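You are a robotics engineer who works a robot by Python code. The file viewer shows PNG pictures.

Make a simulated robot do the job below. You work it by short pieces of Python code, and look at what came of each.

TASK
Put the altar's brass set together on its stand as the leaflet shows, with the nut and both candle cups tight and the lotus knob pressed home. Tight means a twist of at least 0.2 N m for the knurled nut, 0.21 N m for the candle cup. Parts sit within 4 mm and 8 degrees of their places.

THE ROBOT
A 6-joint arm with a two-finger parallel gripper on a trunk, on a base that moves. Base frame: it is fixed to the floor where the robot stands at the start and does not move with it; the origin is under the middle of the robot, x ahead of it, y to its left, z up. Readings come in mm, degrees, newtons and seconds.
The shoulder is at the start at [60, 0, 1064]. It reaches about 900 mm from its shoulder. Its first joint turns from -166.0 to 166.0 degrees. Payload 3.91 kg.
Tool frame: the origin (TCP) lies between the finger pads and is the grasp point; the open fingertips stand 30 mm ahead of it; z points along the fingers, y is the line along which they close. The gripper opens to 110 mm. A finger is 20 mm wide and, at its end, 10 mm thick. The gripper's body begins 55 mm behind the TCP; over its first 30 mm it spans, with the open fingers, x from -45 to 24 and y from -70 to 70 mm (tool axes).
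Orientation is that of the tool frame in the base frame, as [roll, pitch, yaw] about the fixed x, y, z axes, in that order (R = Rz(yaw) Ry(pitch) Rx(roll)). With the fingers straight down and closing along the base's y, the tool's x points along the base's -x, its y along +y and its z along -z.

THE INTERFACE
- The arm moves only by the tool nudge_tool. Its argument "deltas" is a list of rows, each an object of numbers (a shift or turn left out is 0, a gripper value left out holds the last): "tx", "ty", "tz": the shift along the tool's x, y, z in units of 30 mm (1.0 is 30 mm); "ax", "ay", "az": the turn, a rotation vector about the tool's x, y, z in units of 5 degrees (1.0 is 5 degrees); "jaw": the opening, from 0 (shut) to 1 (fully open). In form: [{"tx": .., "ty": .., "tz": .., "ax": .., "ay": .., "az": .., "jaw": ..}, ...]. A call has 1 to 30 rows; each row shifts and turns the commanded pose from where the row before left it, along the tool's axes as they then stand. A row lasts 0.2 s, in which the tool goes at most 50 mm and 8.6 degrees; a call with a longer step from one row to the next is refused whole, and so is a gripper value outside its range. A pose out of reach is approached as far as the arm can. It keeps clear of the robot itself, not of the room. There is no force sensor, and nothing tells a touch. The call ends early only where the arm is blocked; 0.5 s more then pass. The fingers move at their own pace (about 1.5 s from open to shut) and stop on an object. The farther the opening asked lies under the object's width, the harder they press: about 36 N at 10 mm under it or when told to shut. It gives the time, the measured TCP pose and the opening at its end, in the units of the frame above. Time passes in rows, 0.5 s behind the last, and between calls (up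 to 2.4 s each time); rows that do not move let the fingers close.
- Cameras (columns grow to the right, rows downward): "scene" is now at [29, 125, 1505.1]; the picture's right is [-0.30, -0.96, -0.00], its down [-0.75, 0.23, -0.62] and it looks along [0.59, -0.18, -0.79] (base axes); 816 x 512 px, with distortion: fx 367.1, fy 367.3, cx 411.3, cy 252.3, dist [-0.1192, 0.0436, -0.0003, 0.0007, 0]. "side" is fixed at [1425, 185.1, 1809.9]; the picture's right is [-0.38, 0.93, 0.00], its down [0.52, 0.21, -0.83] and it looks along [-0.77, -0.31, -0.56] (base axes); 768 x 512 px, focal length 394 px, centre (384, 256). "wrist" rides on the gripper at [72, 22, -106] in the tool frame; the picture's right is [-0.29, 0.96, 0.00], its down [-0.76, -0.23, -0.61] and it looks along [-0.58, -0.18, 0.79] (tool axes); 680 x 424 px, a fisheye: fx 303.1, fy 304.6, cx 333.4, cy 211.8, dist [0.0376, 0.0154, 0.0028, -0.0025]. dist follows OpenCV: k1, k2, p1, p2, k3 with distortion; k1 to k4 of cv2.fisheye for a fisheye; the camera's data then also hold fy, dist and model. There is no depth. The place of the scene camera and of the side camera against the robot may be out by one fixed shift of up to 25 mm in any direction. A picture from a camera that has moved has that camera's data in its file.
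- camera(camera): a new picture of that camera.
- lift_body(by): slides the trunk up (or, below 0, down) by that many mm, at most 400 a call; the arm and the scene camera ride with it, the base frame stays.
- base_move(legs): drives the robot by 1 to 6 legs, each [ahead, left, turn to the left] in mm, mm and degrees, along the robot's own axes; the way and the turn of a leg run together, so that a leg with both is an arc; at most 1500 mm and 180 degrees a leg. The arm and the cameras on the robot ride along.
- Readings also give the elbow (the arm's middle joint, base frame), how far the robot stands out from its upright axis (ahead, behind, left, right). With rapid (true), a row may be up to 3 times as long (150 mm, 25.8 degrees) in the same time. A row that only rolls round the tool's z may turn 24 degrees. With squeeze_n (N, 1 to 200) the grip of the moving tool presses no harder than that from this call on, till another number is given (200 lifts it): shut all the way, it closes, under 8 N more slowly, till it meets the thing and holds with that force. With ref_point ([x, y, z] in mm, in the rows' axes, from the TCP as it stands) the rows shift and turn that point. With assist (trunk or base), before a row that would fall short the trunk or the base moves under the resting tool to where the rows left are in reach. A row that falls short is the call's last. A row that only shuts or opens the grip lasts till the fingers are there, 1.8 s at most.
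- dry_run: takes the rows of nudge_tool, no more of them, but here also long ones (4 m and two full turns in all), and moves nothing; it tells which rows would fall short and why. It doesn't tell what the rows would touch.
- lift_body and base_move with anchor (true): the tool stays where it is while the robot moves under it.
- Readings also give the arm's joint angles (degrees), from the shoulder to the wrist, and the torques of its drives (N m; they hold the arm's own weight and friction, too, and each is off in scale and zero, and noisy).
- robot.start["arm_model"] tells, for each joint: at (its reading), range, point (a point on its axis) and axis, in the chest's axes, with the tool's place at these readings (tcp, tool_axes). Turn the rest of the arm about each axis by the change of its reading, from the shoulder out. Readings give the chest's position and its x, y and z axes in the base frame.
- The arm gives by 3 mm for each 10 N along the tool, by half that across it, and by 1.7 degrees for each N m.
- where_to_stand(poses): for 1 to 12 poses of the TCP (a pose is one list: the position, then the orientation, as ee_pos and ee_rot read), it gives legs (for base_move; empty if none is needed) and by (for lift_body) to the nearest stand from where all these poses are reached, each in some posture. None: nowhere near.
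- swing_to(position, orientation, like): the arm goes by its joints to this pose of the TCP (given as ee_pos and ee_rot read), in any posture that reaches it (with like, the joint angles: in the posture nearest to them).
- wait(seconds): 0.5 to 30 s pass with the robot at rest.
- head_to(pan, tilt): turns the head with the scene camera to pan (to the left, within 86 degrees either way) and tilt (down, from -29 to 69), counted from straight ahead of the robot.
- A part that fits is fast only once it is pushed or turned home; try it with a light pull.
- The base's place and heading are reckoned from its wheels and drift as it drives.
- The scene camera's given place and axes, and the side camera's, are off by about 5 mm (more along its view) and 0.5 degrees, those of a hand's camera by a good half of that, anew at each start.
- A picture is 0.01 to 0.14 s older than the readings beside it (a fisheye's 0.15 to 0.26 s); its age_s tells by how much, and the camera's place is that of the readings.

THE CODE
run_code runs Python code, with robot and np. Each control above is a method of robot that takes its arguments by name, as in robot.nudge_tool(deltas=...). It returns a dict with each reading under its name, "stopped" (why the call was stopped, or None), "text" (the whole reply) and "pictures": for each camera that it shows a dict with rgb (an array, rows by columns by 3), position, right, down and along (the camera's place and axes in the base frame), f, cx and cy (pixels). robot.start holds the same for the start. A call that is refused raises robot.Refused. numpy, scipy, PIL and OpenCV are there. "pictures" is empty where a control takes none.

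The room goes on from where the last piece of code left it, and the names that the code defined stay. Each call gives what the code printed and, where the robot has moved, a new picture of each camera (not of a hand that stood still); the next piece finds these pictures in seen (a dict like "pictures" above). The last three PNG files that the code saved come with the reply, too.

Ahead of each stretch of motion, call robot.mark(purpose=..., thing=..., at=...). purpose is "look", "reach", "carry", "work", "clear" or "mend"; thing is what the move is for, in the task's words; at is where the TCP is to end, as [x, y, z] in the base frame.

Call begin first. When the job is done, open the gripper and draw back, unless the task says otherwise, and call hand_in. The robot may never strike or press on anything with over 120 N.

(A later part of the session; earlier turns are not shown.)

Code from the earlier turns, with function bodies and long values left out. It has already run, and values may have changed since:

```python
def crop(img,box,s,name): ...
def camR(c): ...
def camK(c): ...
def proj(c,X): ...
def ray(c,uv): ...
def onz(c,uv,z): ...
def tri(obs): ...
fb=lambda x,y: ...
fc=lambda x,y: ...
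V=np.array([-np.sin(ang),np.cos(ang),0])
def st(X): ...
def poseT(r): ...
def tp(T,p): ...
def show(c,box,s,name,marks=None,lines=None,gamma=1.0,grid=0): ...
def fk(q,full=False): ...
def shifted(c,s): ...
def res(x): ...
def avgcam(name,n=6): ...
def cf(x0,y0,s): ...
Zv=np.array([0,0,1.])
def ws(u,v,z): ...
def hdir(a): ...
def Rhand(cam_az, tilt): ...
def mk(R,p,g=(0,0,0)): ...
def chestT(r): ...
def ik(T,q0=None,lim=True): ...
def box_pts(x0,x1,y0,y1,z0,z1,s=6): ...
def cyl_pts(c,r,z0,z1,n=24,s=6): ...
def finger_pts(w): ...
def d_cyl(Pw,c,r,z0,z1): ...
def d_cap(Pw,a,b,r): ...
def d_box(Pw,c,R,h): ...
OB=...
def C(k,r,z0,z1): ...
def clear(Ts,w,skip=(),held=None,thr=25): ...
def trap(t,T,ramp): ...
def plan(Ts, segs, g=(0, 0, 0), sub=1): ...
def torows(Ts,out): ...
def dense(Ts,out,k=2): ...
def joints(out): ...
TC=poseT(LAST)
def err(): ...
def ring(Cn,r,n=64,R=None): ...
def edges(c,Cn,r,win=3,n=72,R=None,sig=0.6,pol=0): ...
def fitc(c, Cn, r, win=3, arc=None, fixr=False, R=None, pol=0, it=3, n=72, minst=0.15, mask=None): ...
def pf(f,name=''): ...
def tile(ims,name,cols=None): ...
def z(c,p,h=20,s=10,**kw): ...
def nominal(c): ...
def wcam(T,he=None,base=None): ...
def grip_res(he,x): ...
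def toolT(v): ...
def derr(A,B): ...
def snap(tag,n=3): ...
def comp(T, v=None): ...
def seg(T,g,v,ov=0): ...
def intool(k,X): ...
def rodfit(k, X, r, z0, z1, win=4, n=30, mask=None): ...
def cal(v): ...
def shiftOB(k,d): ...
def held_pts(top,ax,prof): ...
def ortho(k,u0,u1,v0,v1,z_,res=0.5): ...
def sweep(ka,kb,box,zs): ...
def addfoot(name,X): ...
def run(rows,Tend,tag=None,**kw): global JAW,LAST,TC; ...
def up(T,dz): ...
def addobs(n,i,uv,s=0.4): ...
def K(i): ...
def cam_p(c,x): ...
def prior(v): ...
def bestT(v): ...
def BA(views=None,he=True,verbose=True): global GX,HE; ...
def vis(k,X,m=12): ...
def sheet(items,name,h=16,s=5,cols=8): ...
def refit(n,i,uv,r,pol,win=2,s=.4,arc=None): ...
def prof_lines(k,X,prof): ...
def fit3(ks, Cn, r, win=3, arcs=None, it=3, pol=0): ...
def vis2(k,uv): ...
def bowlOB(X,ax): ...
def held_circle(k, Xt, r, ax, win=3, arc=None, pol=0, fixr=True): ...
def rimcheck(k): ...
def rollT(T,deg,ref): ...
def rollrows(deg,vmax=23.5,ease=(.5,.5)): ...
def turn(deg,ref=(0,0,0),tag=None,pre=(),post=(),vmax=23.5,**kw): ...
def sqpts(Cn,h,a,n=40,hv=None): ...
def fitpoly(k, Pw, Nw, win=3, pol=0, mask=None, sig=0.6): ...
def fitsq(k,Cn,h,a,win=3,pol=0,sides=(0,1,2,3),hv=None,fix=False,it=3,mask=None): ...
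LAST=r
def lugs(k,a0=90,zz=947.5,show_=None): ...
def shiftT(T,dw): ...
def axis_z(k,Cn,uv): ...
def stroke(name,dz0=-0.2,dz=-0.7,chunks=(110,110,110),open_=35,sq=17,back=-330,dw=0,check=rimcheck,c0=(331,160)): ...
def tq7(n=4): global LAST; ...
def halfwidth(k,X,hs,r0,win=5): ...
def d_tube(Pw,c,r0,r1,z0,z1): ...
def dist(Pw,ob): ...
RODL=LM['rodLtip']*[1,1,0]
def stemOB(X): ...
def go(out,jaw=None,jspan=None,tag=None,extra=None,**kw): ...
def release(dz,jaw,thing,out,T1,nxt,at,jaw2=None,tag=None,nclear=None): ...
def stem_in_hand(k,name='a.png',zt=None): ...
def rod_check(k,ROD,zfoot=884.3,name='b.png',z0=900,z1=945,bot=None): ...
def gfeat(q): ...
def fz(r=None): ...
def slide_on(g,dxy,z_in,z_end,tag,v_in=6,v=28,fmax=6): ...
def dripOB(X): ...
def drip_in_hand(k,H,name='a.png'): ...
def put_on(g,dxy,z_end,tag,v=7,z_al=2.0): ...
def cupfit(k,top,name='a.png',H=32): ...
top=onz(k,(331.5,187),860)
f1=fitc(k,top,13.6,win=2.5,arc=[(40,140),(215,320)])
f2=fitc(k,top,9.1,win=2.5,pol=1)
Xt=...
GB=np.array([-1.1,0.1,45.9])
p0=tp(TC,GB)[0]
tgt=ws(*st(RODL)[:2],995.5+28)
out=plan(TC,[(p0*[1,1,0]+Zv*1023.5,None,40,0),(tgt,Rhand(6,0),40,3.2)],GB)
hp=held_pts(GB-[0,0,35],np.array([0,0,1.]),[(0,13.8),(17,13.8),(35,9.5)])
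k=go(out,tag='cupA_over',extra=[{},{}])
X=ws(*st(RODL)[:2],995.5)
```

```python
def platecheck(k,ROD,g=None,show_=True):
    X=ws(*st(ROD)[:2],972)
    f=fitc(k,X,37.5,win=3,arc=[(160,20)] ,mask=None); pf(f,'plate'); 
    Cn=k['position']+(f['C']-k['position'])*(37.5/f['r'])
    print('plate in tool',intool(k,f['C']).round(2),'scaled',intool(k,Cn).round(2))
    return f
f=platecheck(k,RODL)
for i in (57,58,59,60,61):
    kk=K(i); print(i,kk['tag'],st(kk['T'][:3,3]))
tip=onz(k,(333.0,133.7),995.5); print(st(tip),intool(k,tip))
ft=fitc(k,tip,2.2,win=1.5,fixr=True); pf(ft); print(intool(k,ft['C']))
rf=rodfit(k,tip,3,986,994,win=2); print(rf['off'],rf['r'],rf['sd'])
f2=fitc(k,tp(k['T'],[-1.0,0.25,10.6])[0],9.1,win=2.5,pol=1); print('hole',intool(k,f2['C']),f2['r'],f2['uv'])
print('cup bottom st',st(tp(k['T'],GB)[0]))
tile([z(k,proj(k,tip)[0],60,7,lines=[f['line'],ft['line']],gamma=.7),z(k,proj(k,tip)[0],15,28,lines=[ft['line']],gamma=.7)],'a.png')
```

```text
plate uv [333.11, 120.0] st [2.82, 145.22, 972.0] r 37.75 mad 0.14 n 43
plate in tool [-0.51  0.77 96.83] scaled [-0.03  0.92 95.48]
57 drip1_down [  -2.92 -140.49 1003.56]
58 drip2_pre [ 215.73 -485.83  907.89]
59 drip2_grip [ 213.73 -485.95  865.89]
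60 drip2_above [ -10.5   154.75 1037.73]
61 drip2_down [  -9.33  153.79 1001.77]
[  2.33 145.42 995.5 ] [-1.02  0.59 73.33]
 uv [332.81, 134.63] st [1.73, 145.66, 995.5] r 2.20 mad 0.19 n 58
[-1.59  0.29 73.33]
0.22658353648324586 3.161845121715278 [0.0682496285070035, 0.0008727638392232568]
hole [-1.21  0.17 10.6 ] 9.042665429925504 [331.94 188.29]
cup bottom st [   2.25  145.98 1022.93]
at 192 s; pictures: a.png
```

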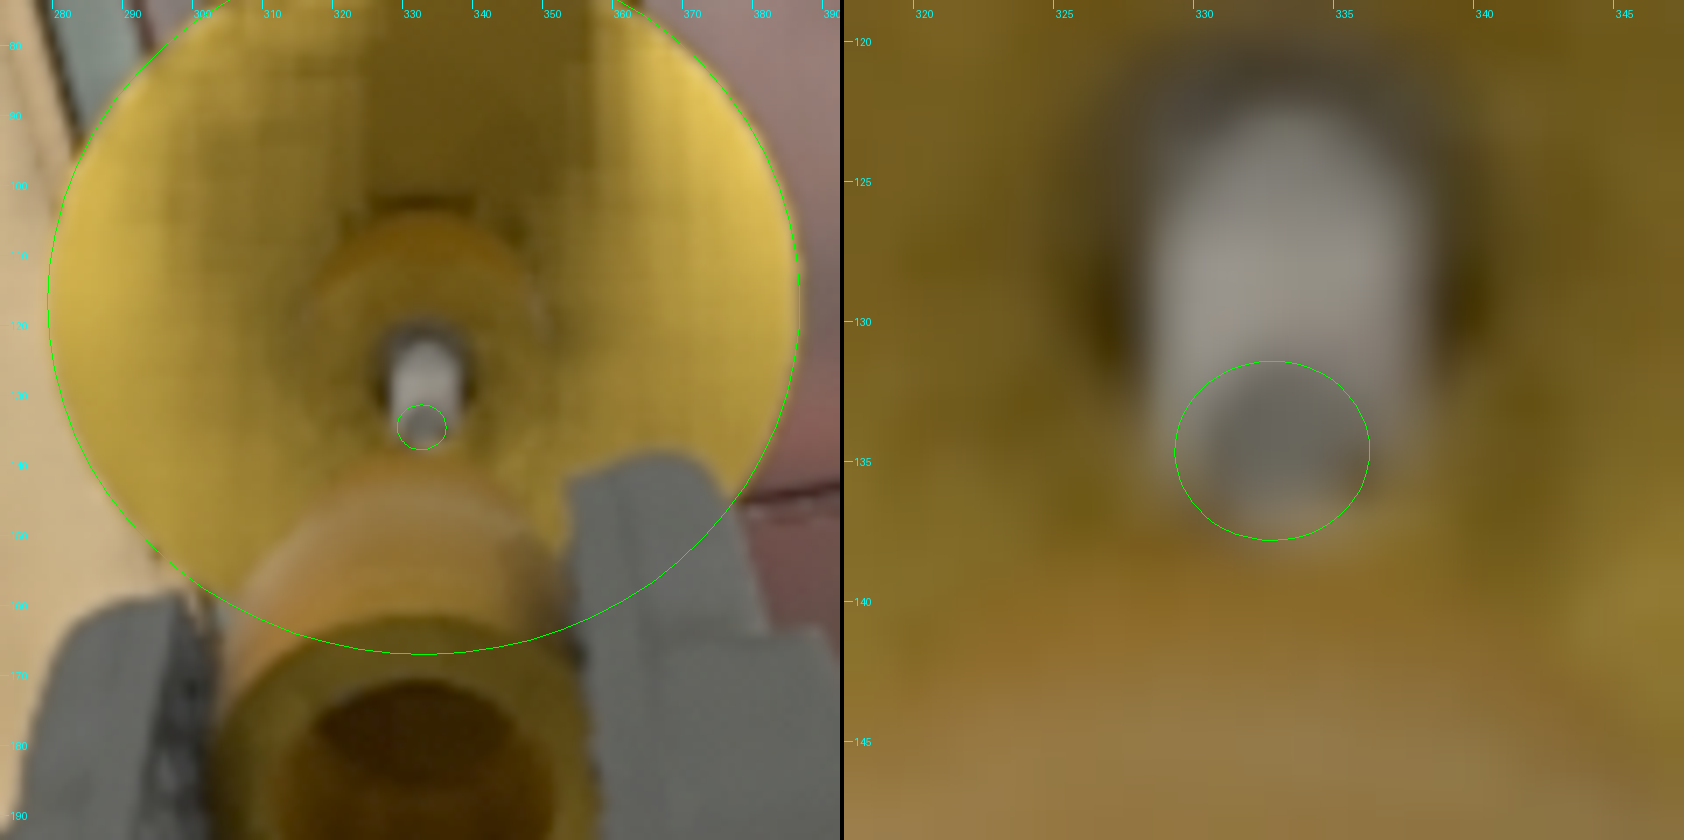

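```python
p=tp(TC,GB)[0]+ws(-0.2,0,0)-ws(0,0,0); p0=p*[1,1,0]
k=go(plan(TC,[(p0+Zv*997.5,None,16,0),(p0+Zv*989.0,None,4,1.6)],GB),tag='cupA_on',extra=[{},{}]); print('Fz',fz())
def cupcheck(k,ROD=None):
    Xt=[-1.0,0.25,10.6]
    f2=fitc(k,tp(k['T'],CT)[0],9.05,win=3,pol=1); Cn=k['position']+(f2['C']-k['position'])*(9.05/f2['r'])
    print('  hole uv',f2['uv'].round(2),'tool',intool(k,f2['C']).round(2),'r %.2f mad %.2f'%(f2['r'],f2['mad']),'scaled',intool(k,Cn).round(2),'st',st(Cn),'Fz',fz(),'J7',LAST['joint torques'][6])
    return f2
CT=np.array([-1.2,0.17,10.6])
f2=cupcheck(k); f=platecheck(k,RODL)
tile([z(k,(331,150),75,6,lines=[f['line'],f2['line']],gamma=.7)],'a.png')
```

```text
t 193.8 stopped None w 26.8 err ([-0.81, -0.62, -1.6], [-0.31, 0.07, 0.2]) q [-21.5, 37.0, 0.0, 71.1, -0.4, 72.0, -164.2] tq [-0.76, -17.24, -0.05, -7.49, 0.82, -0.17, 0.1] chest [185.7, -84.8, 1063.7]
 view 65 cupA_on cam-cmd ([-1.21, 1.26, -0.56], [-0.36, 0.1, 0.26])
Fz 0.2
  hole uv [331.89 188.24] tool [-1.17  0.15 10.6 ] r 9.06 mad 0.10 scaled [-1.11  0.17 10.49] st [   2.54  144.91 1024.33] Fz 0.2 J7 0.1
plate uv [332.19, 140.51] st [2.66, 144.66, 972.0] r 37.70 mad 0.11 n 45
plate in tool [-0.9   0.14 62.82] scaled [-0.51  0.27 61.91]
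at 194 s; pictures: scene, wrist, side, a.png
```

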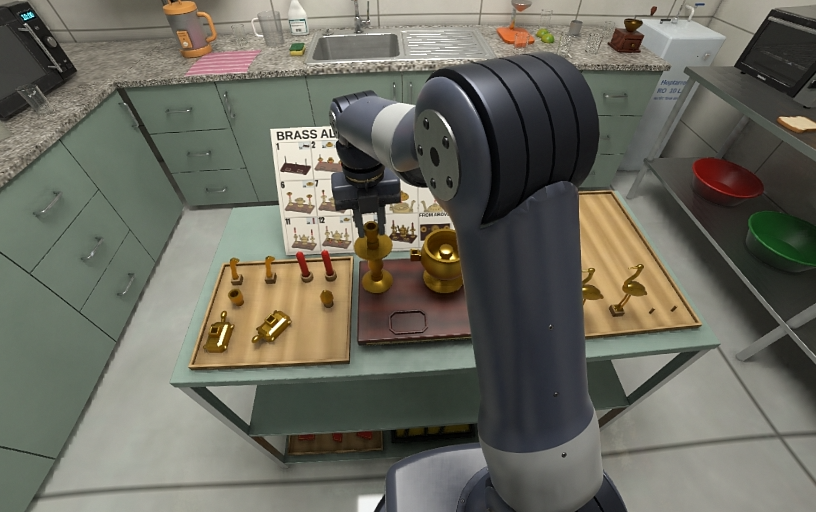

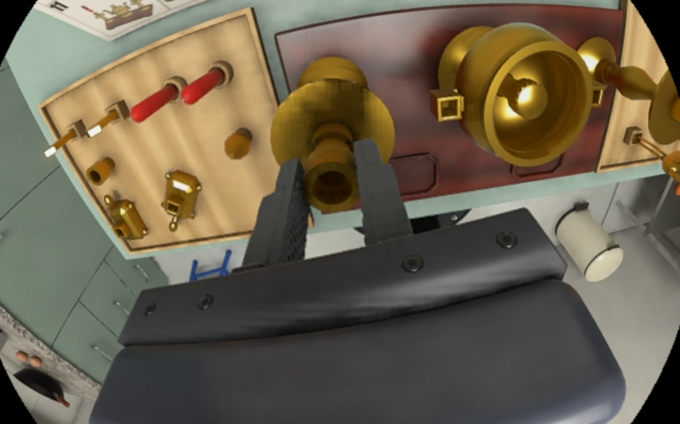

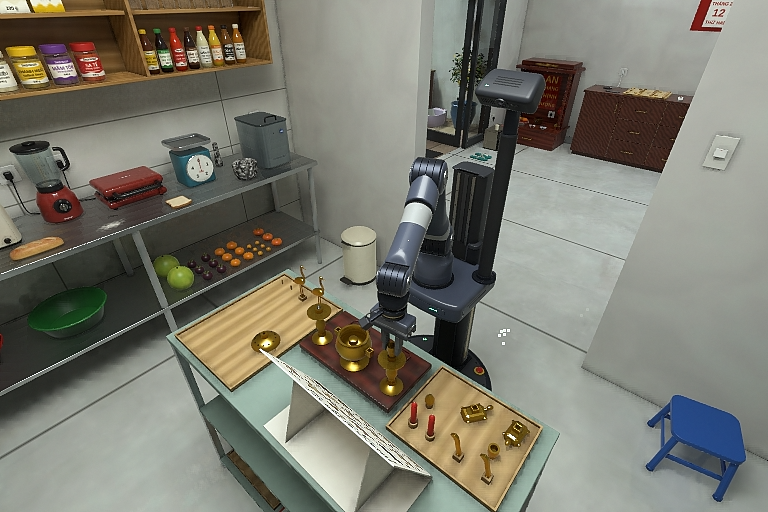

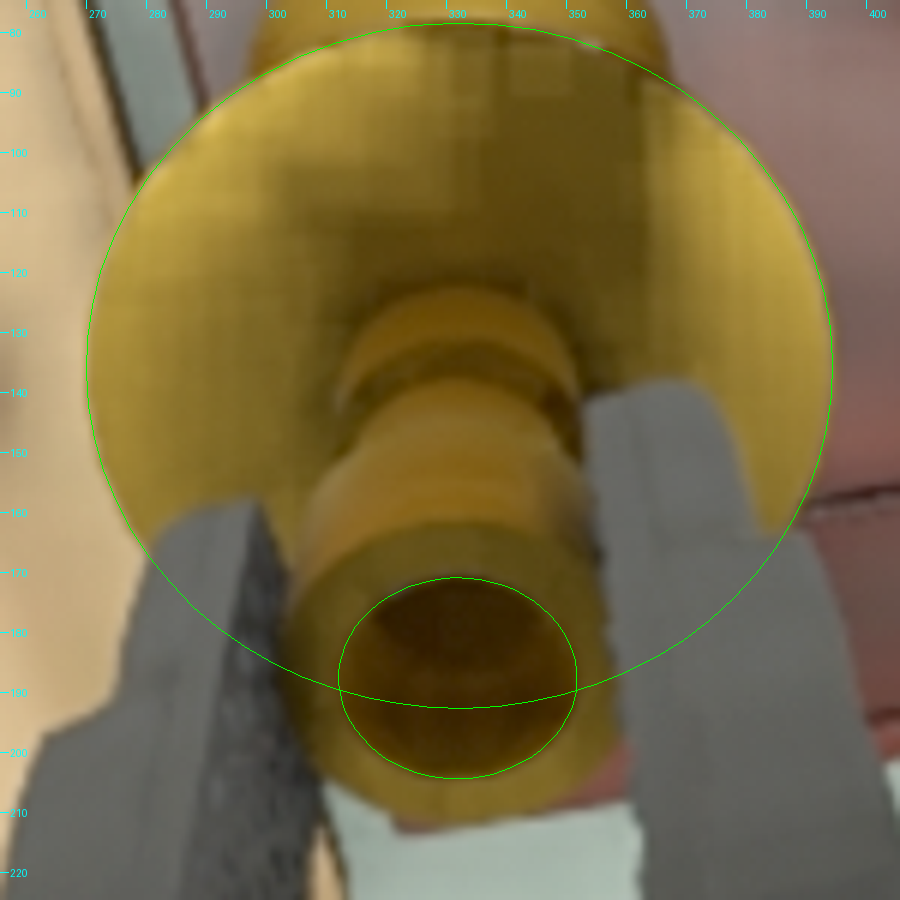

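```python
robot.mark(purpose='work',thing='candle cup',at=(ws(*st(RODL)[:2],984+45.9)).tolist())
T1=shiftT(TC,-Zv*3+V*0.4)
k=run(torows(TC,[T1])+[{},{}],T1,'cupA_press'); f2=cupcheck(k); f=platecheck(k,RODL); print(st(tp(TC,GB)[0]))
```

```text
t 194.5 stopped None w 26.8 err ([-0.67, 0.18, -1.1], [-0.3, -0.03, 0.2]) q [-21.5, 37.2, 0.0, 71.1, -0.4, 71.8, -164.2] tq [-1.63, -15.37, 0.16, -6.54, 1.22, -0.45, 0.15] chest [187.5, -85.8, 1063.6]
 view 66 cupA_press cam-cmd ([-1.21, 1.16, 1.91], [-0.46, 0.09, 0.21])
  hole uv [331.88 188.27] tool [-1.19  0.15 10.6 ] r 9.06 mad 0.10 scaled [-1.15  0.16 10.54] st [   2.53  145.48 1021.95] Fz 4.0 J7 0.15
plate uv [331.44, 141.63] st [3.14, 145.55, 972.0] r 37.43 mad 0.11 n 45
plate in tool [-0.47 -0.18 60.49] scaled [-0.61 -0.22 60.81]
[  2.69 145.72 986.  ]
at 195 s; pictures: scene, wrist, side
```

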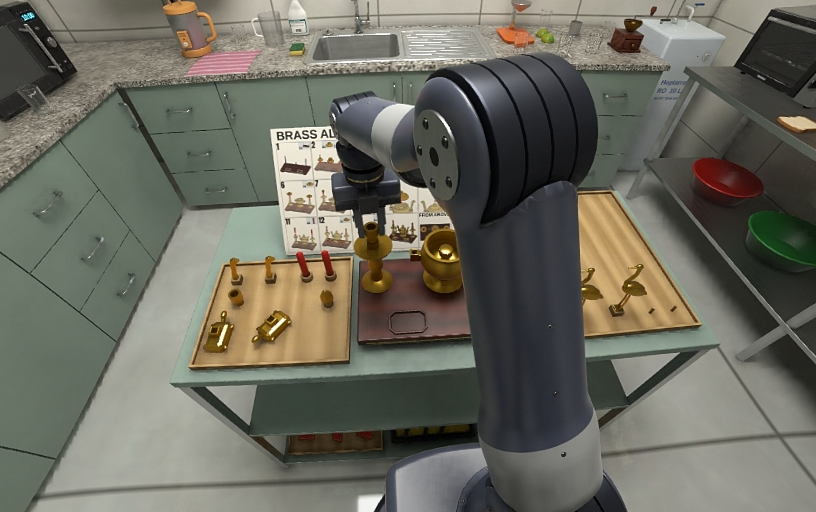

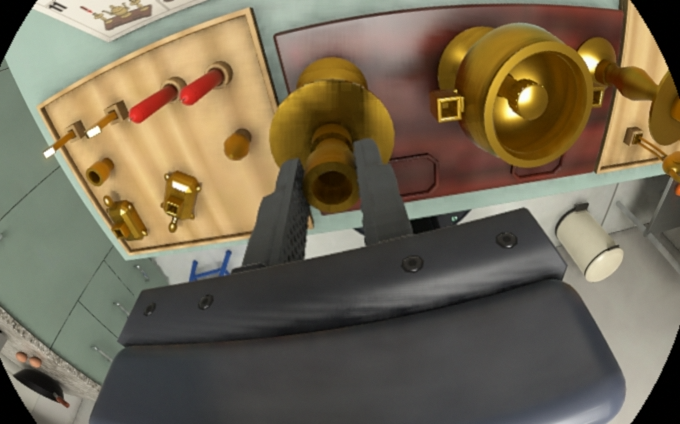

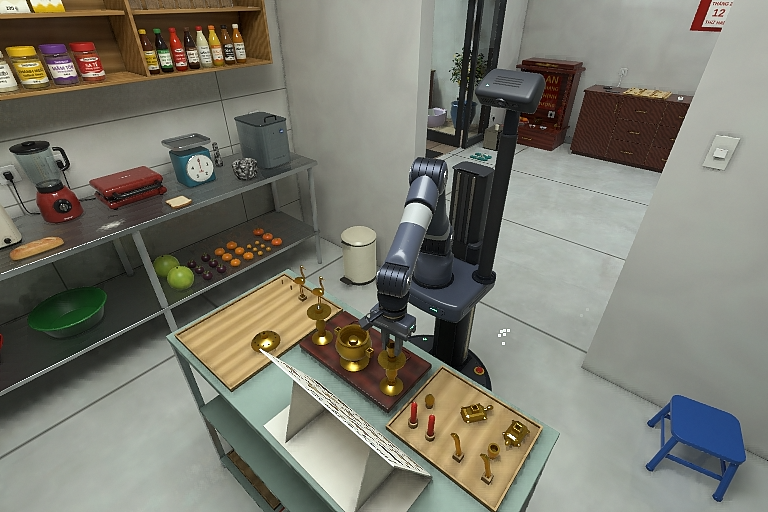

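```python
T1=shiftT(TC,-Zv*1.0-V*0.9)
ref=np.array([-1.15,0.15,0])
run(torows(TC,[T1]),T1)
k=turn(328,ref,'cupA_s1',post=[{},{}]); f2=cupcheck(k)
def platefit(k,ROD):
    X=ws(*st(ROD)[:2],972)
    f=fitc(k,X,37.5,win=3,arc=[(160,20)]); print('  plate uv',f['uv'].round(2),'r %.2f mad %.2f'%(f['r'],f['mad']),'tool',intool(k,k['position']+(f['C']-k['position'])*(37.55/f['r'])).round(2)); return f
f=platefit(k,RODL)
tile([z(K(66),(331,150),75,6,gamma=.7),z(k,(331,150),75,6,lines=[f['line'],f2['line']],gamma=.7)],'a.png')
```

```text
t 194.9 stopped None w 26.8 err ([-0.67, 1.08, -0.1], [-0.3, -0.03, 0.2]) q [-21.5, 37.2, 0.0, 71.2, -0.4, 71.8, -164.2] tq [-0.11, -14.0, 0.04, -4.86, 0.86, -0.38, 0.07] chest [187.4, -85.7, 1063.6]
t 198.4 stopped None w 26.8 err ([-0.48, 1.53, -0.1], [-0.02, -0.14, 0.2]) q [-21.5, 37.0, 0.0, 71.5, -0.1, 71.3, 163.7] tq [-0.91, -14.49, 0.0, -5.73, 0.86, 0.28, 0.15] chest [187.9, -85.7, 1063.6]
 view 67 cupA_s1 cam-cmd ([-1.4, 1.93, 1.93], [-0.06, 0.08, 0.1])
  hole uv [332.43 188.42] tool [-1.34  0.36 10.6 ] r 8.82 mad 0.15 scaled [-3.23 -0.24 13.64] st [   0.68  144.14 1018.08] Fz 5.6 J7 0.15
  plate uv [331.78 142.25] r 37.59 mad 0.14 tool [-0.51  0.02 59.55]
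at 198 s; pictures: scene, wrist, side, a.png
```

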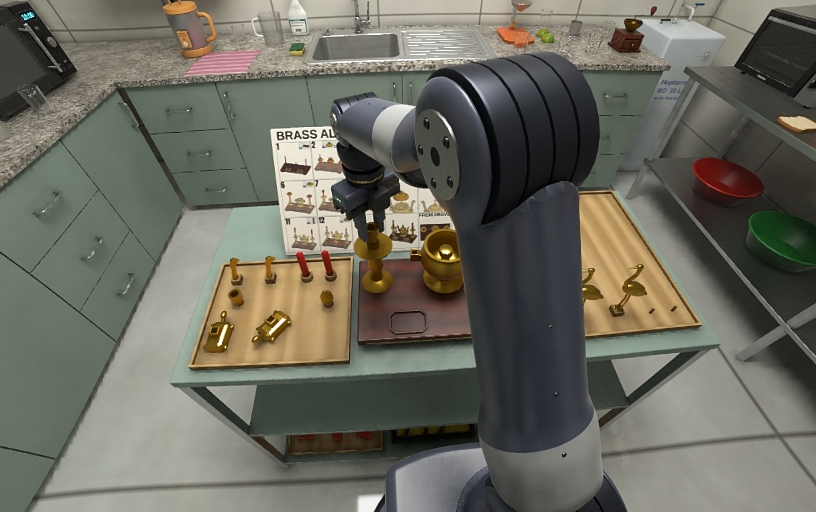

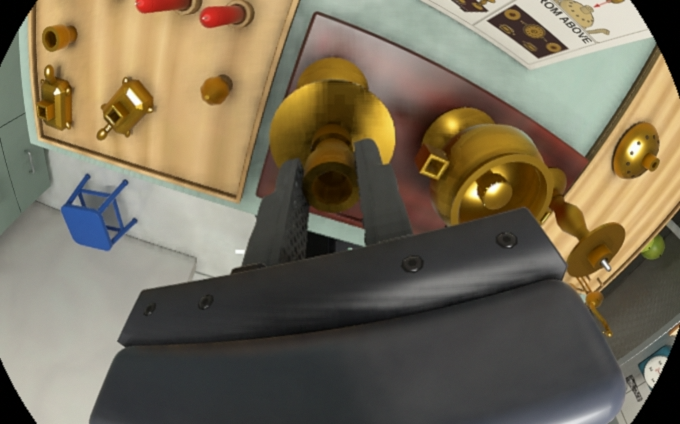

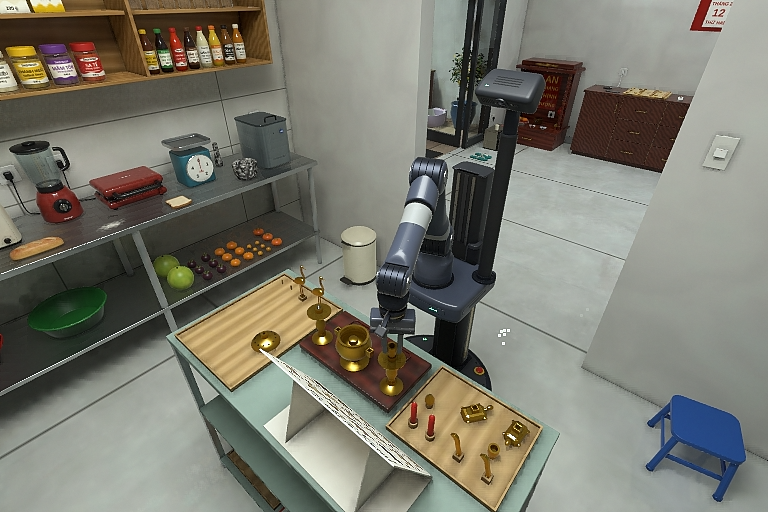

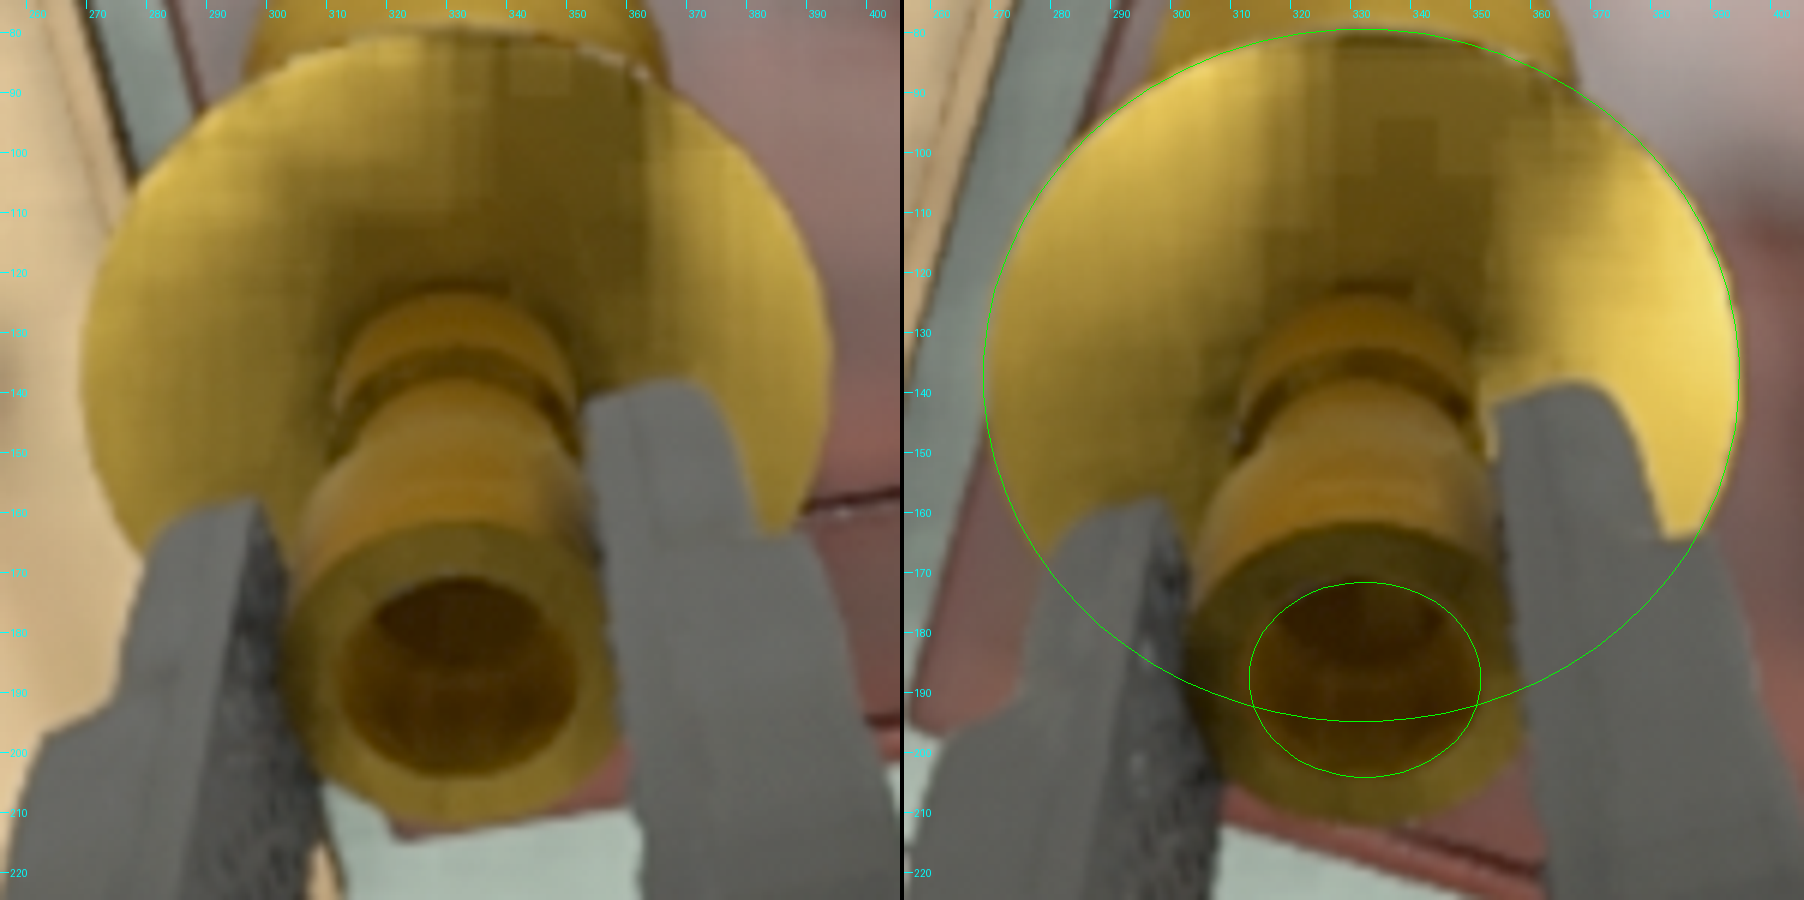

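```python
ROD=RODL
def cchk(k):
    f2=fitc(k,tp(k['T'],CT)[0],9.05,win=3,pol=0); f=platefit(k,ROD)
    print('  hole uv',f2['uv'].round(2),'tool',intool(k,f2['C']).round(2),'r %.2f mad %.2f'%(f2['r'],f2['mad']),'dv(hole-plate) %.2f'%(f2['uv'][1]-f['uv'][1]),'Fz',fz(),'J7',LAST['joint torques'][6])
dw=TC[:3,:3]@np.array([-1.15,0.15,0])-V*0.3
CT=np.array([0,0,10.6])
ks=stroke('cupA2',dz0=1.2,dz=-0.8,chunks=(328,),open_=36,sq=17,back=-328,dw=dw,check=cchk,c0=(331,160))
```

```text
t 203.6 stopped None w 27.3 err ([-0.72, 1.06, -2.1], [-0.11, 0.09, 0.3]) q [-21.4, 37.0, 0.0, 71.7, -0.1, 71.4, -164.5] tq [0.7, -17.38, 0.08, -6.94, 0.11, 0.13, 0.13] chest [188.0, -85.3, 1063.5]
 view 68 cupA2_regrip cam-cmd ([-0.48, 1.76, -0.17], [-0.32, 0.24, 0.32])
  plate uv [330.78 140.68] r 37.77 mad 0.13 tool [ 0.85 -0.17 59.04]
  hole uv [330.78 186.92] tool [-0.34 -0.12 10.6 ] r 9.11 mad 0.10 dv(hole-plate) 46.24 Fz -0.2 J7 0.13
t 207.3 stopped None w 27.1 err ([0.06, 0.26, -2.2], [-0.33, 0.25, 0.2]) q [-21.4, 37.2, 0.0, 71.6, -0.2, 71.5, 163.7] tq [-0.72, -17.98, -0.04, -7.87, 0.79, 0.02, 0.14] chest [188.0, -85.6, 1063.5]
 view 69 cupA2_t cam-cmd ([-0.61, 2.8, -0.76], [-0.29, 0.41, 0.11])
  plate uv [331.05 141.49] r 37.90 mad 0.14 tool [ 0.95  0.04 57.53]
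  hole uv [331.   187.96] tool [-0.92 -0.19 10.61] r 9.10 mad 0.20 dv(hole-plate) 46.47 Fz -1.3 J7 0.14
at 207 s; pictures: scene, wrist, side, a.png
```

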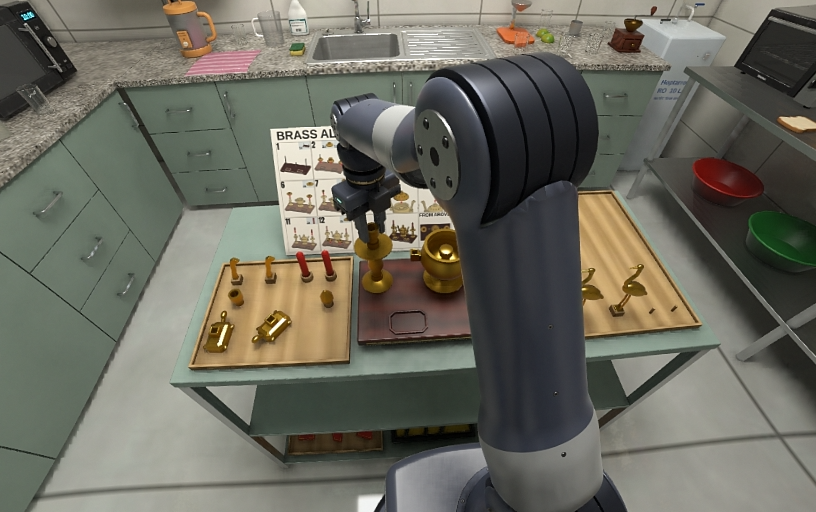

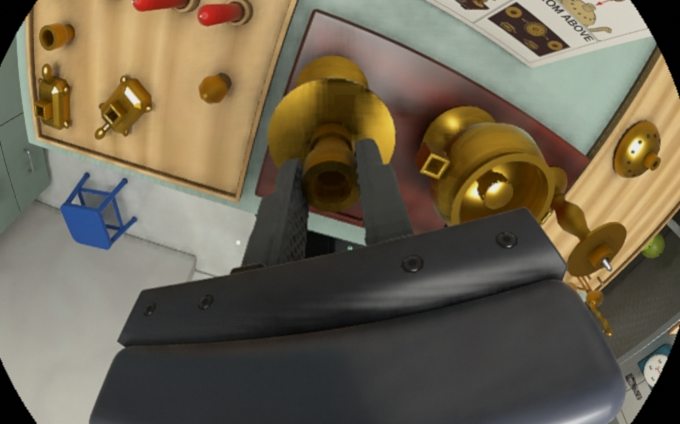

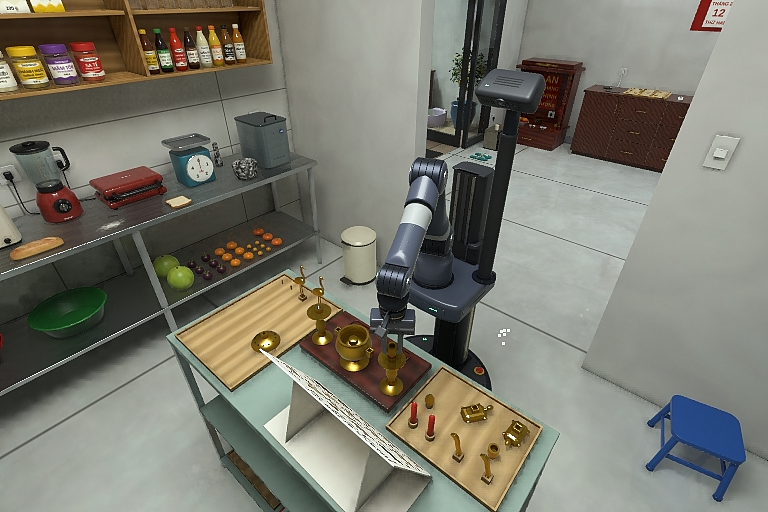

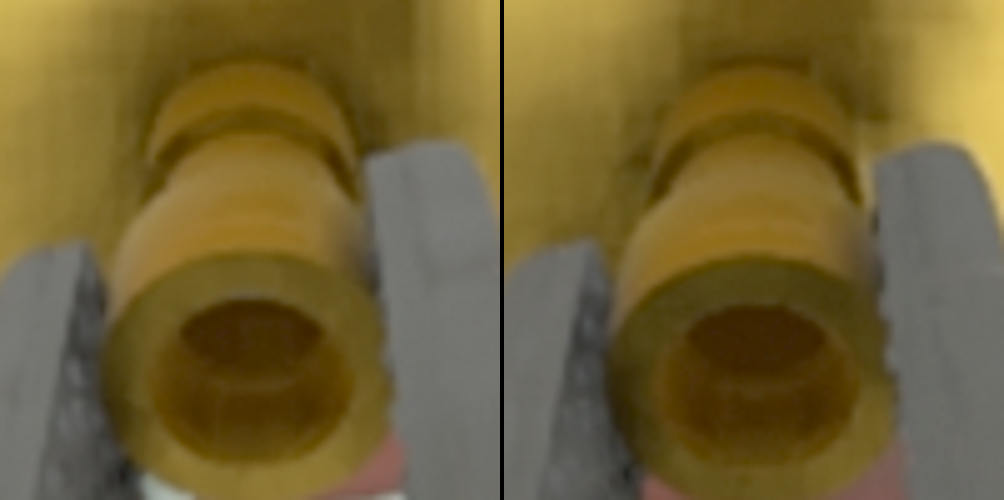

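```python
def gapprof(ids,name='b.png'):
    import PIL.ImageDraw as D
    ims=[]
    for i in ids:
        k=K(i); ims.append(z(k,(331,138),24,10,gamma=.6,grid=0))
        c=k['rgb'].astype(float)[118:150,328:335].mean(1)
        print(i,k['tag'],' '.join('%d'%x for x in c[:,0]))
    tile(ims,name,3)
gapprof([65,66,67,68,69])
```

```text
65 cupA_on 53 49 45 43 48 59 65 68 70 72 74 76 75 67 58 52 49 48 48 53 67 79 84 88 91 94 97 100 100 100 101 100
66 cupA_press 57 54 49 42 38 45 61 68 72 73 75 77 78 76 68 57 51 50 49 53 67 79 85 89 93 95 99 102 102 103 104 103
67 cupA_s1 59 56 52 44 37 39 52 60 65 67 69 71 73 73 68 54 45 43 43 47 60 70 76 80 86 90 93 94 95 97 98 97
68 cupA2_regrip 52 48 46 47 54 65 70 72 73 76 78 79 74 64 54 51 50 52 62 78 84 87 91 94 97 100 102 102 104 104 103 101
69 cupA2_t 54 50 46 41 41 50 58 62 65 67 69 70 71 66 58 51 48 48 53 63 69 73 77 82 84 87 90 91 93 94 92 91
at 207 s; pictures: b.png
```

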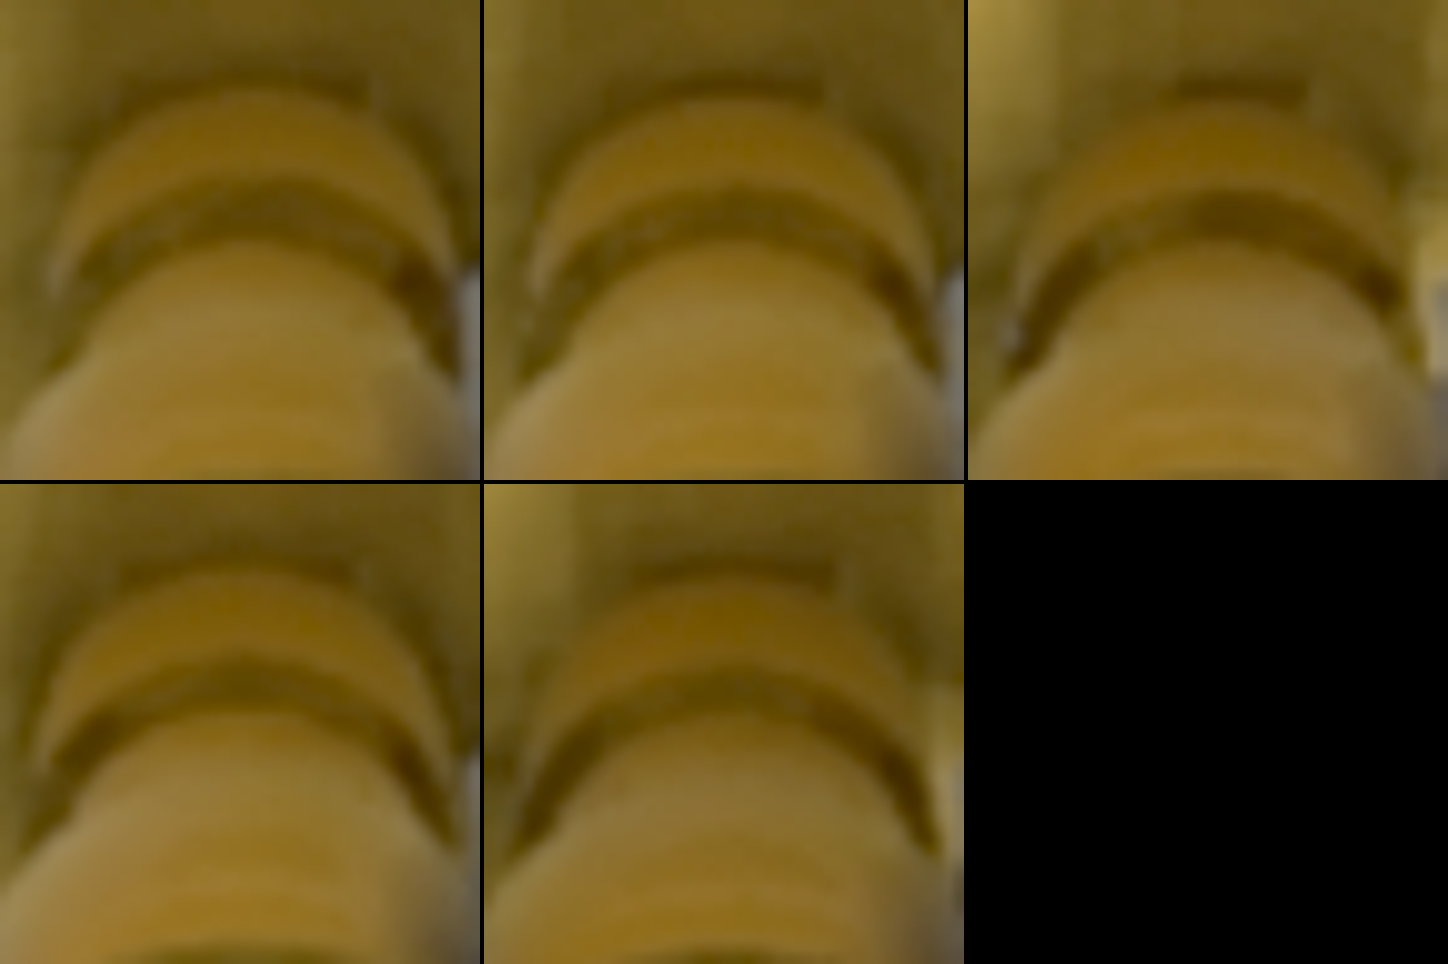

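```python
from scipy.ndimage import map_coordinates,gaussian_filter
def coledges(k,guess,u0=None,hw=3,win=2.2):
    img=gaussian_filter(np.sqrt(k['rgb'].astype(float)+4),(.5,.5,0)); res=[]
    for v0,sg in guess:
        vs=np.arange(v0-win,v0+win,.05); us=np.arange(u0-hw,u0+hw+.1,1.)
        f=lambda dv:np.stack([map_coordinates(img[:,:,j],np.meshgrid(vs+dv,us,indexing='ij'),order=3).mean(1) for j in range(3)],-1)
        D=f(.6)-f(-.6); g=D[:,0]*sg if sg else np.linalg.norm(D,axis=1)
        w=np.clip(g-g.max()*.6,0,None); res.append((w*vs).sum()/w.sum())
    return np.array(res)
for i,u0,d in ((63,332,0),(64,332,0),(65,332,0),(66,331.6,0),(67,332,0),(68,330.8,-1.2),(69,331,-.7)):
    k=K(i)
    e=coledges(k,[(79+d,0),(123+d,1),(132.2+d,-1),(138+d,1),(161.5+d,-1),(171+d,-1),(204.3+d,1),(212+d,0)],u0)
    print(i,k['tag'].ljust(14),e.round(2),'gap %.2f'%(e[3]-e[2]),'top-hub %.2f'%(e[4]-e[2]), 'base-top %.2f'%(e[4]-e[3]))
tile([z(K(i),(331,180),38,9,gamma=.6,grid=0) for i in (66,68,67,69)],'a.png',2)
```

```text
code107:8: RuntimeWarning: invalid value encountered in scalar divide
  w=np.clip(g-g.max()*.6,0,None); res.append((w*vs).sum()/w.sum())
63 cupA_grip      [ 80.87    nan 131.81 140.12 161.29 170.79 203.87 211.92] gap 8.31 top-hub 29.48 base-top 21.17
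64 cupA_over      [ 80.2  123.08 131.62 136.54 161.29 170.7  203.96 211.77] gap 4.93 top-hub 29.67 base-top 24.74
65 cupA_on        [ 77.79 122.52 131.41 137.82 161.22 170.71 203.91 212.55] gap 6.42 top-hub 29.82 base-top 23.40
66 cupA_press     [ 79.07 123.43 132.38 137.84 161.24 170.77 203.9  213.56] gap 5.47 top-hub 28.87 base-top 23.40
67 cupA_s1        [ 79.88 123.72 132.67 137.83 161.43 170.73 203.19 212.25] gap 5.17 top-hub 28.76 base-top 23.60
68 cupA2_regrip   [ 77.53 122.27 130.95 136.22 159.7  169.34 202.26 212.61] gap 5.28 top-hub 28.75 base-top 23.47
69 cupA2_t        [ 78.44 123.07 131.88 136.61 160.42 170.67 202.57 211.88] gap 4.73 top-hub 28.54 base-top 23.80
at 207 s; pictures: a.png
```

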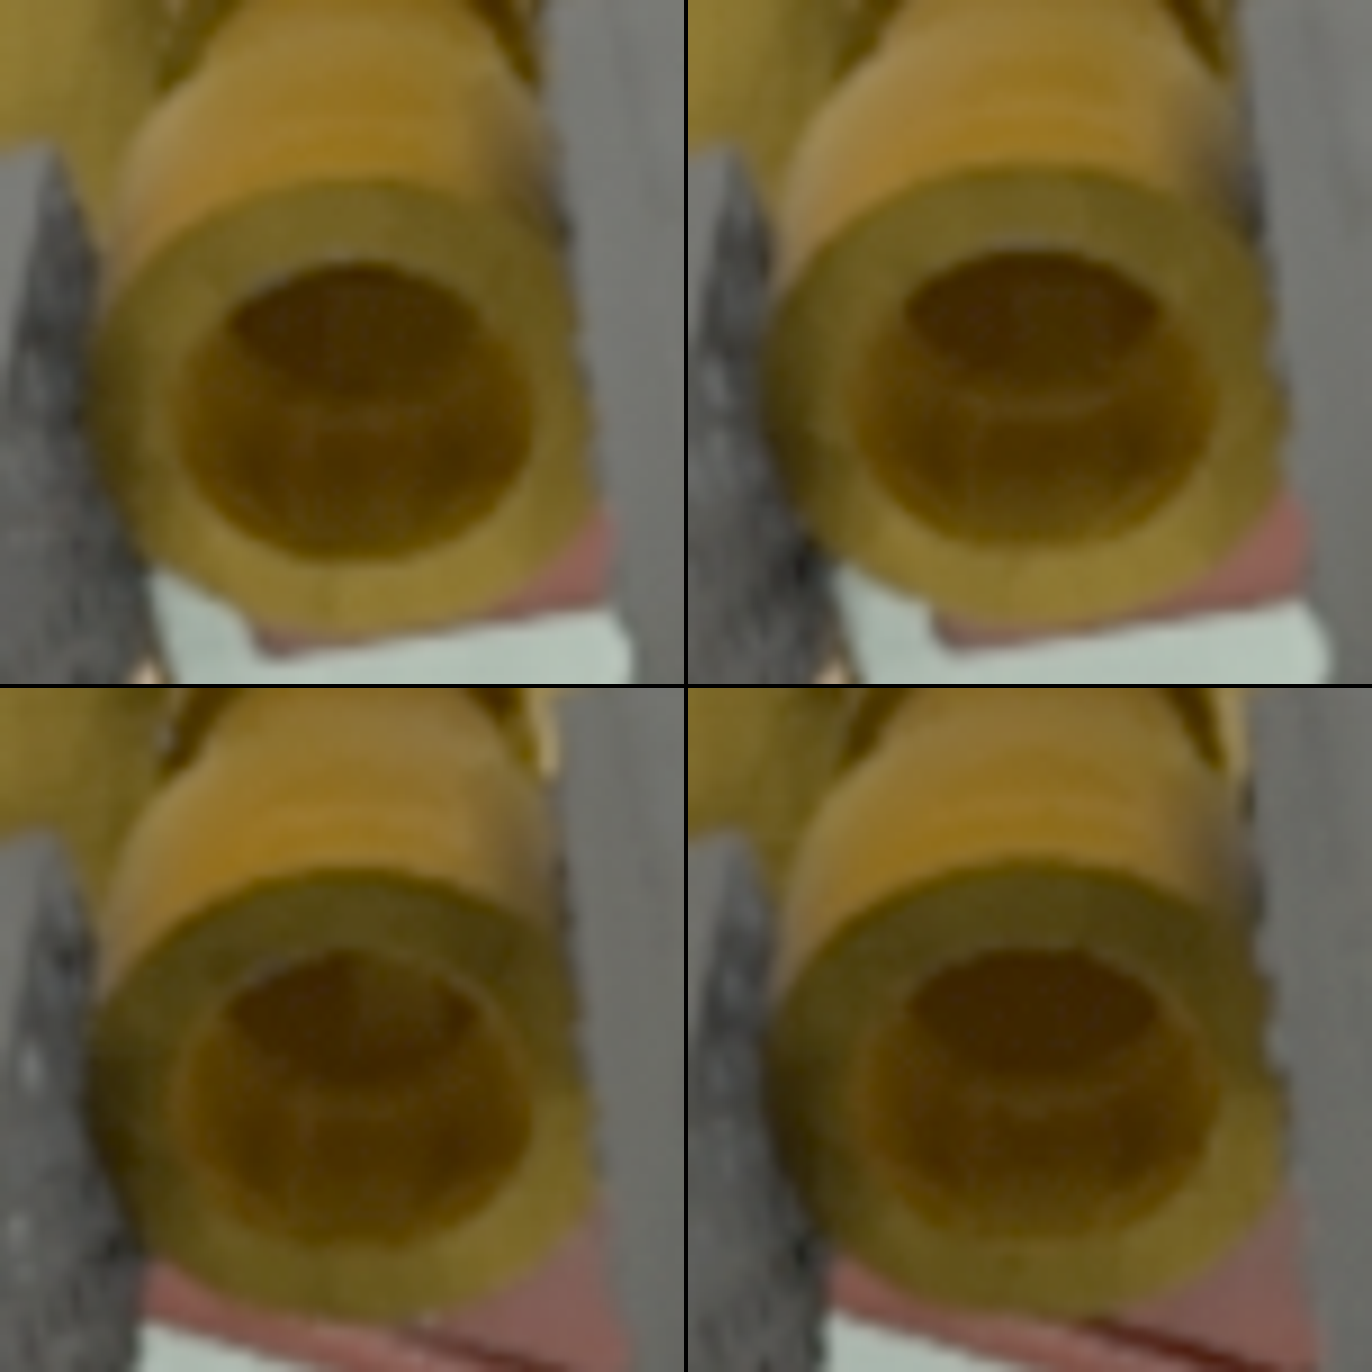

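```python
def cchk(k):
    f=platefit(k,ROD); d=f['uv'][1]-141.63; u0=f['uv'][0]
    e=coledges(k,[(123.4+d,1),(132.3+d,-1),(137.0+d*.8,1),(160.8+d*.8,-1)],u0,win=2.0)
    print('  edges',e.round(2),'gap %.2f top-hub %.2f'%(e[2]-e[1],e[3]-e[1]),'Fz',fz(),'J7',LAST['joint torques'][6])
ks=stroke('cupA3',dz0=0.3,dz=-1.5,chunks=(328,),open_=36,sq=17,back=-328,dw=-V*0.2,check=cchk,c0=(331,160))
```

```text
t 212.5 stopped None w 27.6 err ([-0.97, 1.7, -0.1], [-0.1, -0.01, 0.2]) q [-21.5, 37.0, 0.0, 71.7, -0.2, 71.3, -164.4] tq [-0.74, -16.08, -0.01, -7.01, 0.65, -0.1, 0.14] chest [187.7, -85.6, 1063.6]
 view 70 cupA3_regrip cam-cmd ([-1.63, 3.59, 0.87], [-0.17, 0.16, 0.33])
  plate uv [330.89 140.69] r 37.75 mad 0.11 tool [ 0.73 -0.14 59.28]
  edges [122.45 131.2  135.47 158.66] gap 4.27 top-hub 27.46 Fz 2.4 J7 0.14
t 216.2 stopped None w 27.5 err ([-0.91, 1.19, -0.4], [0.02, 0.14, 0.3]) q [-21.3, 37.1, 0.0, 71.8, 0.1, 71.2, 163.3] tq [-0.69, -16.32, 0.1, -6.79, 0.62, -0.2, 0.15] chest [187.7, -85.6, 1063.6]
 view 71 cupA3_t cam-cmd ([-1.75, 1.91, 0.83], [0.0, 0.35, 0.31])
  plate uv [331.23 141.17] r 37.77 mad 0.10 tool [ 1.06  0.18 57.66]
  edges [122.64 131.39 135.48 158.89] gap 4.10 top-hub 27.50 Fz 2.0 J7 0.15
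at 216 s; pictures: scene, wrist, side, a.png
```

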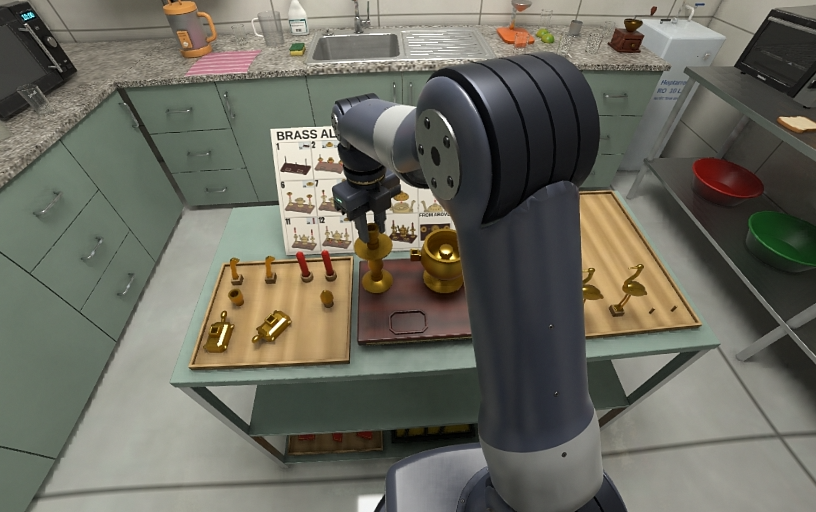

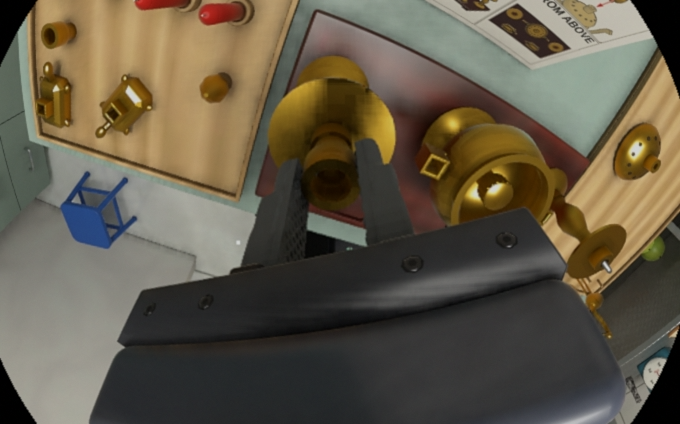

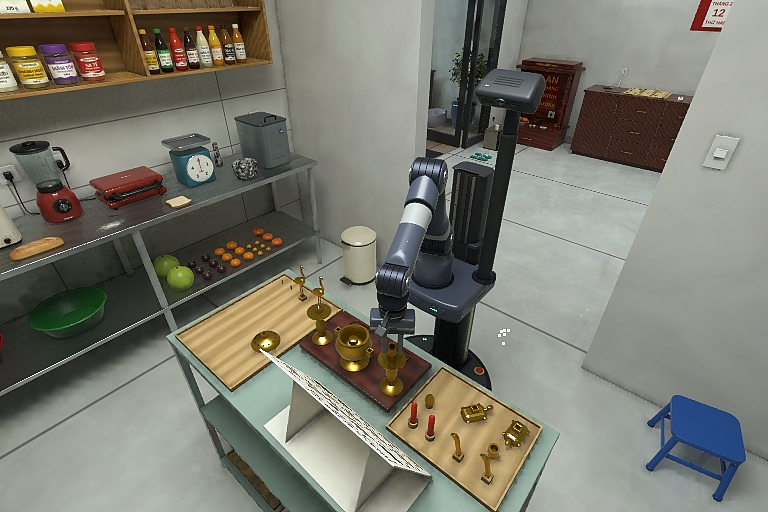

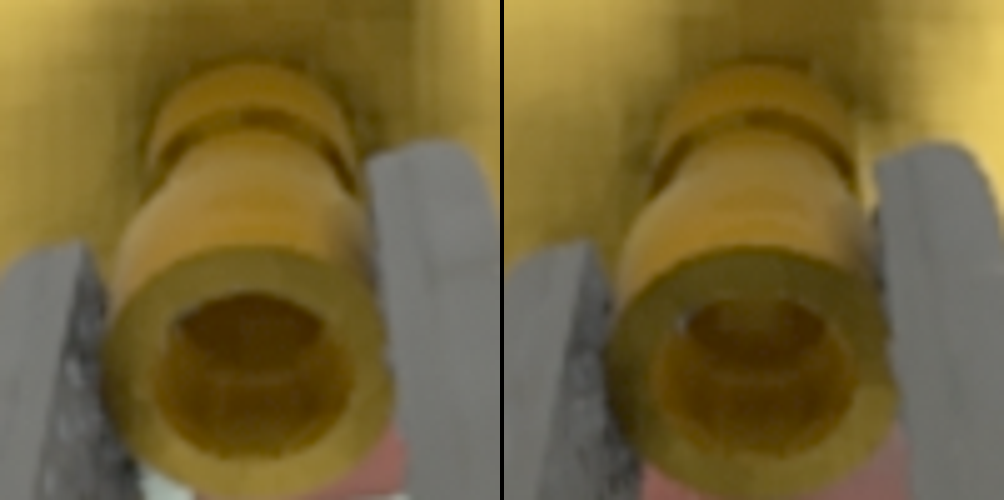

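```python
ks=stroke('cupA4',dz0=0.0,dz=-0.9,chunks=(164,164),open_=36,sq=17,back=-328,dw=-V*0.2,check=cchk,c0=(331,160))
```

```text
t 221.3 stopped None w 27.6 err ([-0.66, 1.58, -1.5], [-0.13, 0.29, 0.4]) q [-21.4, 37.2, 0.0, 71.7, -0.1, 71.4, -164.6] tq [0.56, -17.47, 0.03, -7.06, 0.31, 0.07, 0.07] chest [188.0, -85.4, 1063.5]
 view 72 cupA4_regrip cam-cmd ([-0.27, 2.16, -0.36], [-0.18, 0.29, 0.45])
  plate uv [330.97 141.7 ] r 37.67 mad 0.14 tool [ 0.81 -0.05 57.58]
  edges [123.5  132.55 136.42 159.95] gap 3.87 top-hub 27.39 Fz -0.3 J7 0.07
t 223.6 stopped None w 27.5 err ([-0.34, 1.58, -1.1], [-0.26, 0.11, -0.2]) q [-21.4, 37.2, 0.0, 71.7, -0.1, 71.1, 0.0] tq [-0.41, -15.66, -0.07, -6.53, 0.78, 0.02, 0.12] chest [187.8, -85.6, 1063.6]
 view 73 cupA4_t cam-cmd ([-0.62, 1.78, -0.23], [-0.21, 0.01, -0.11])
  plate uv [331.7  143.05] r 37.83 mad 0.13 tool [ 0.5   0.31 56.11]
  edges [124.55 133.03 136.83 160.35] gap 3.80 top-hub 27.31 Fz 3.3 J7 0.12
t 225.7 stopped None w 27.5 err ([-0.94, 1.81, -0.5], [-0.32, 0.25, -0.1]) q [-21.4, 37.3, 0.0, 71.7, -0.2, 71.2, 164.0] tq [-0.67, -16.95, 0.06, -7.13, 0.93, -0.08, 0.05] chest [187.9, -85.6, 1063.5]
 view 74 cupA4_t cam-cmd ([-0.11, 3.42, -1.03], [-0.33, 0.42, -0.14])
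  plate uv [331.13 142.47] r 37.87 mad 0.13 tool [ 1.04  0.13 55.9 ]
  edges [123.74 133.04 137.13 160.35] gap 4.08 top-hub 27.31 Fz 0.8 J7 0.05
at 226 s; pictures: scene, wrist, side, a.png
```

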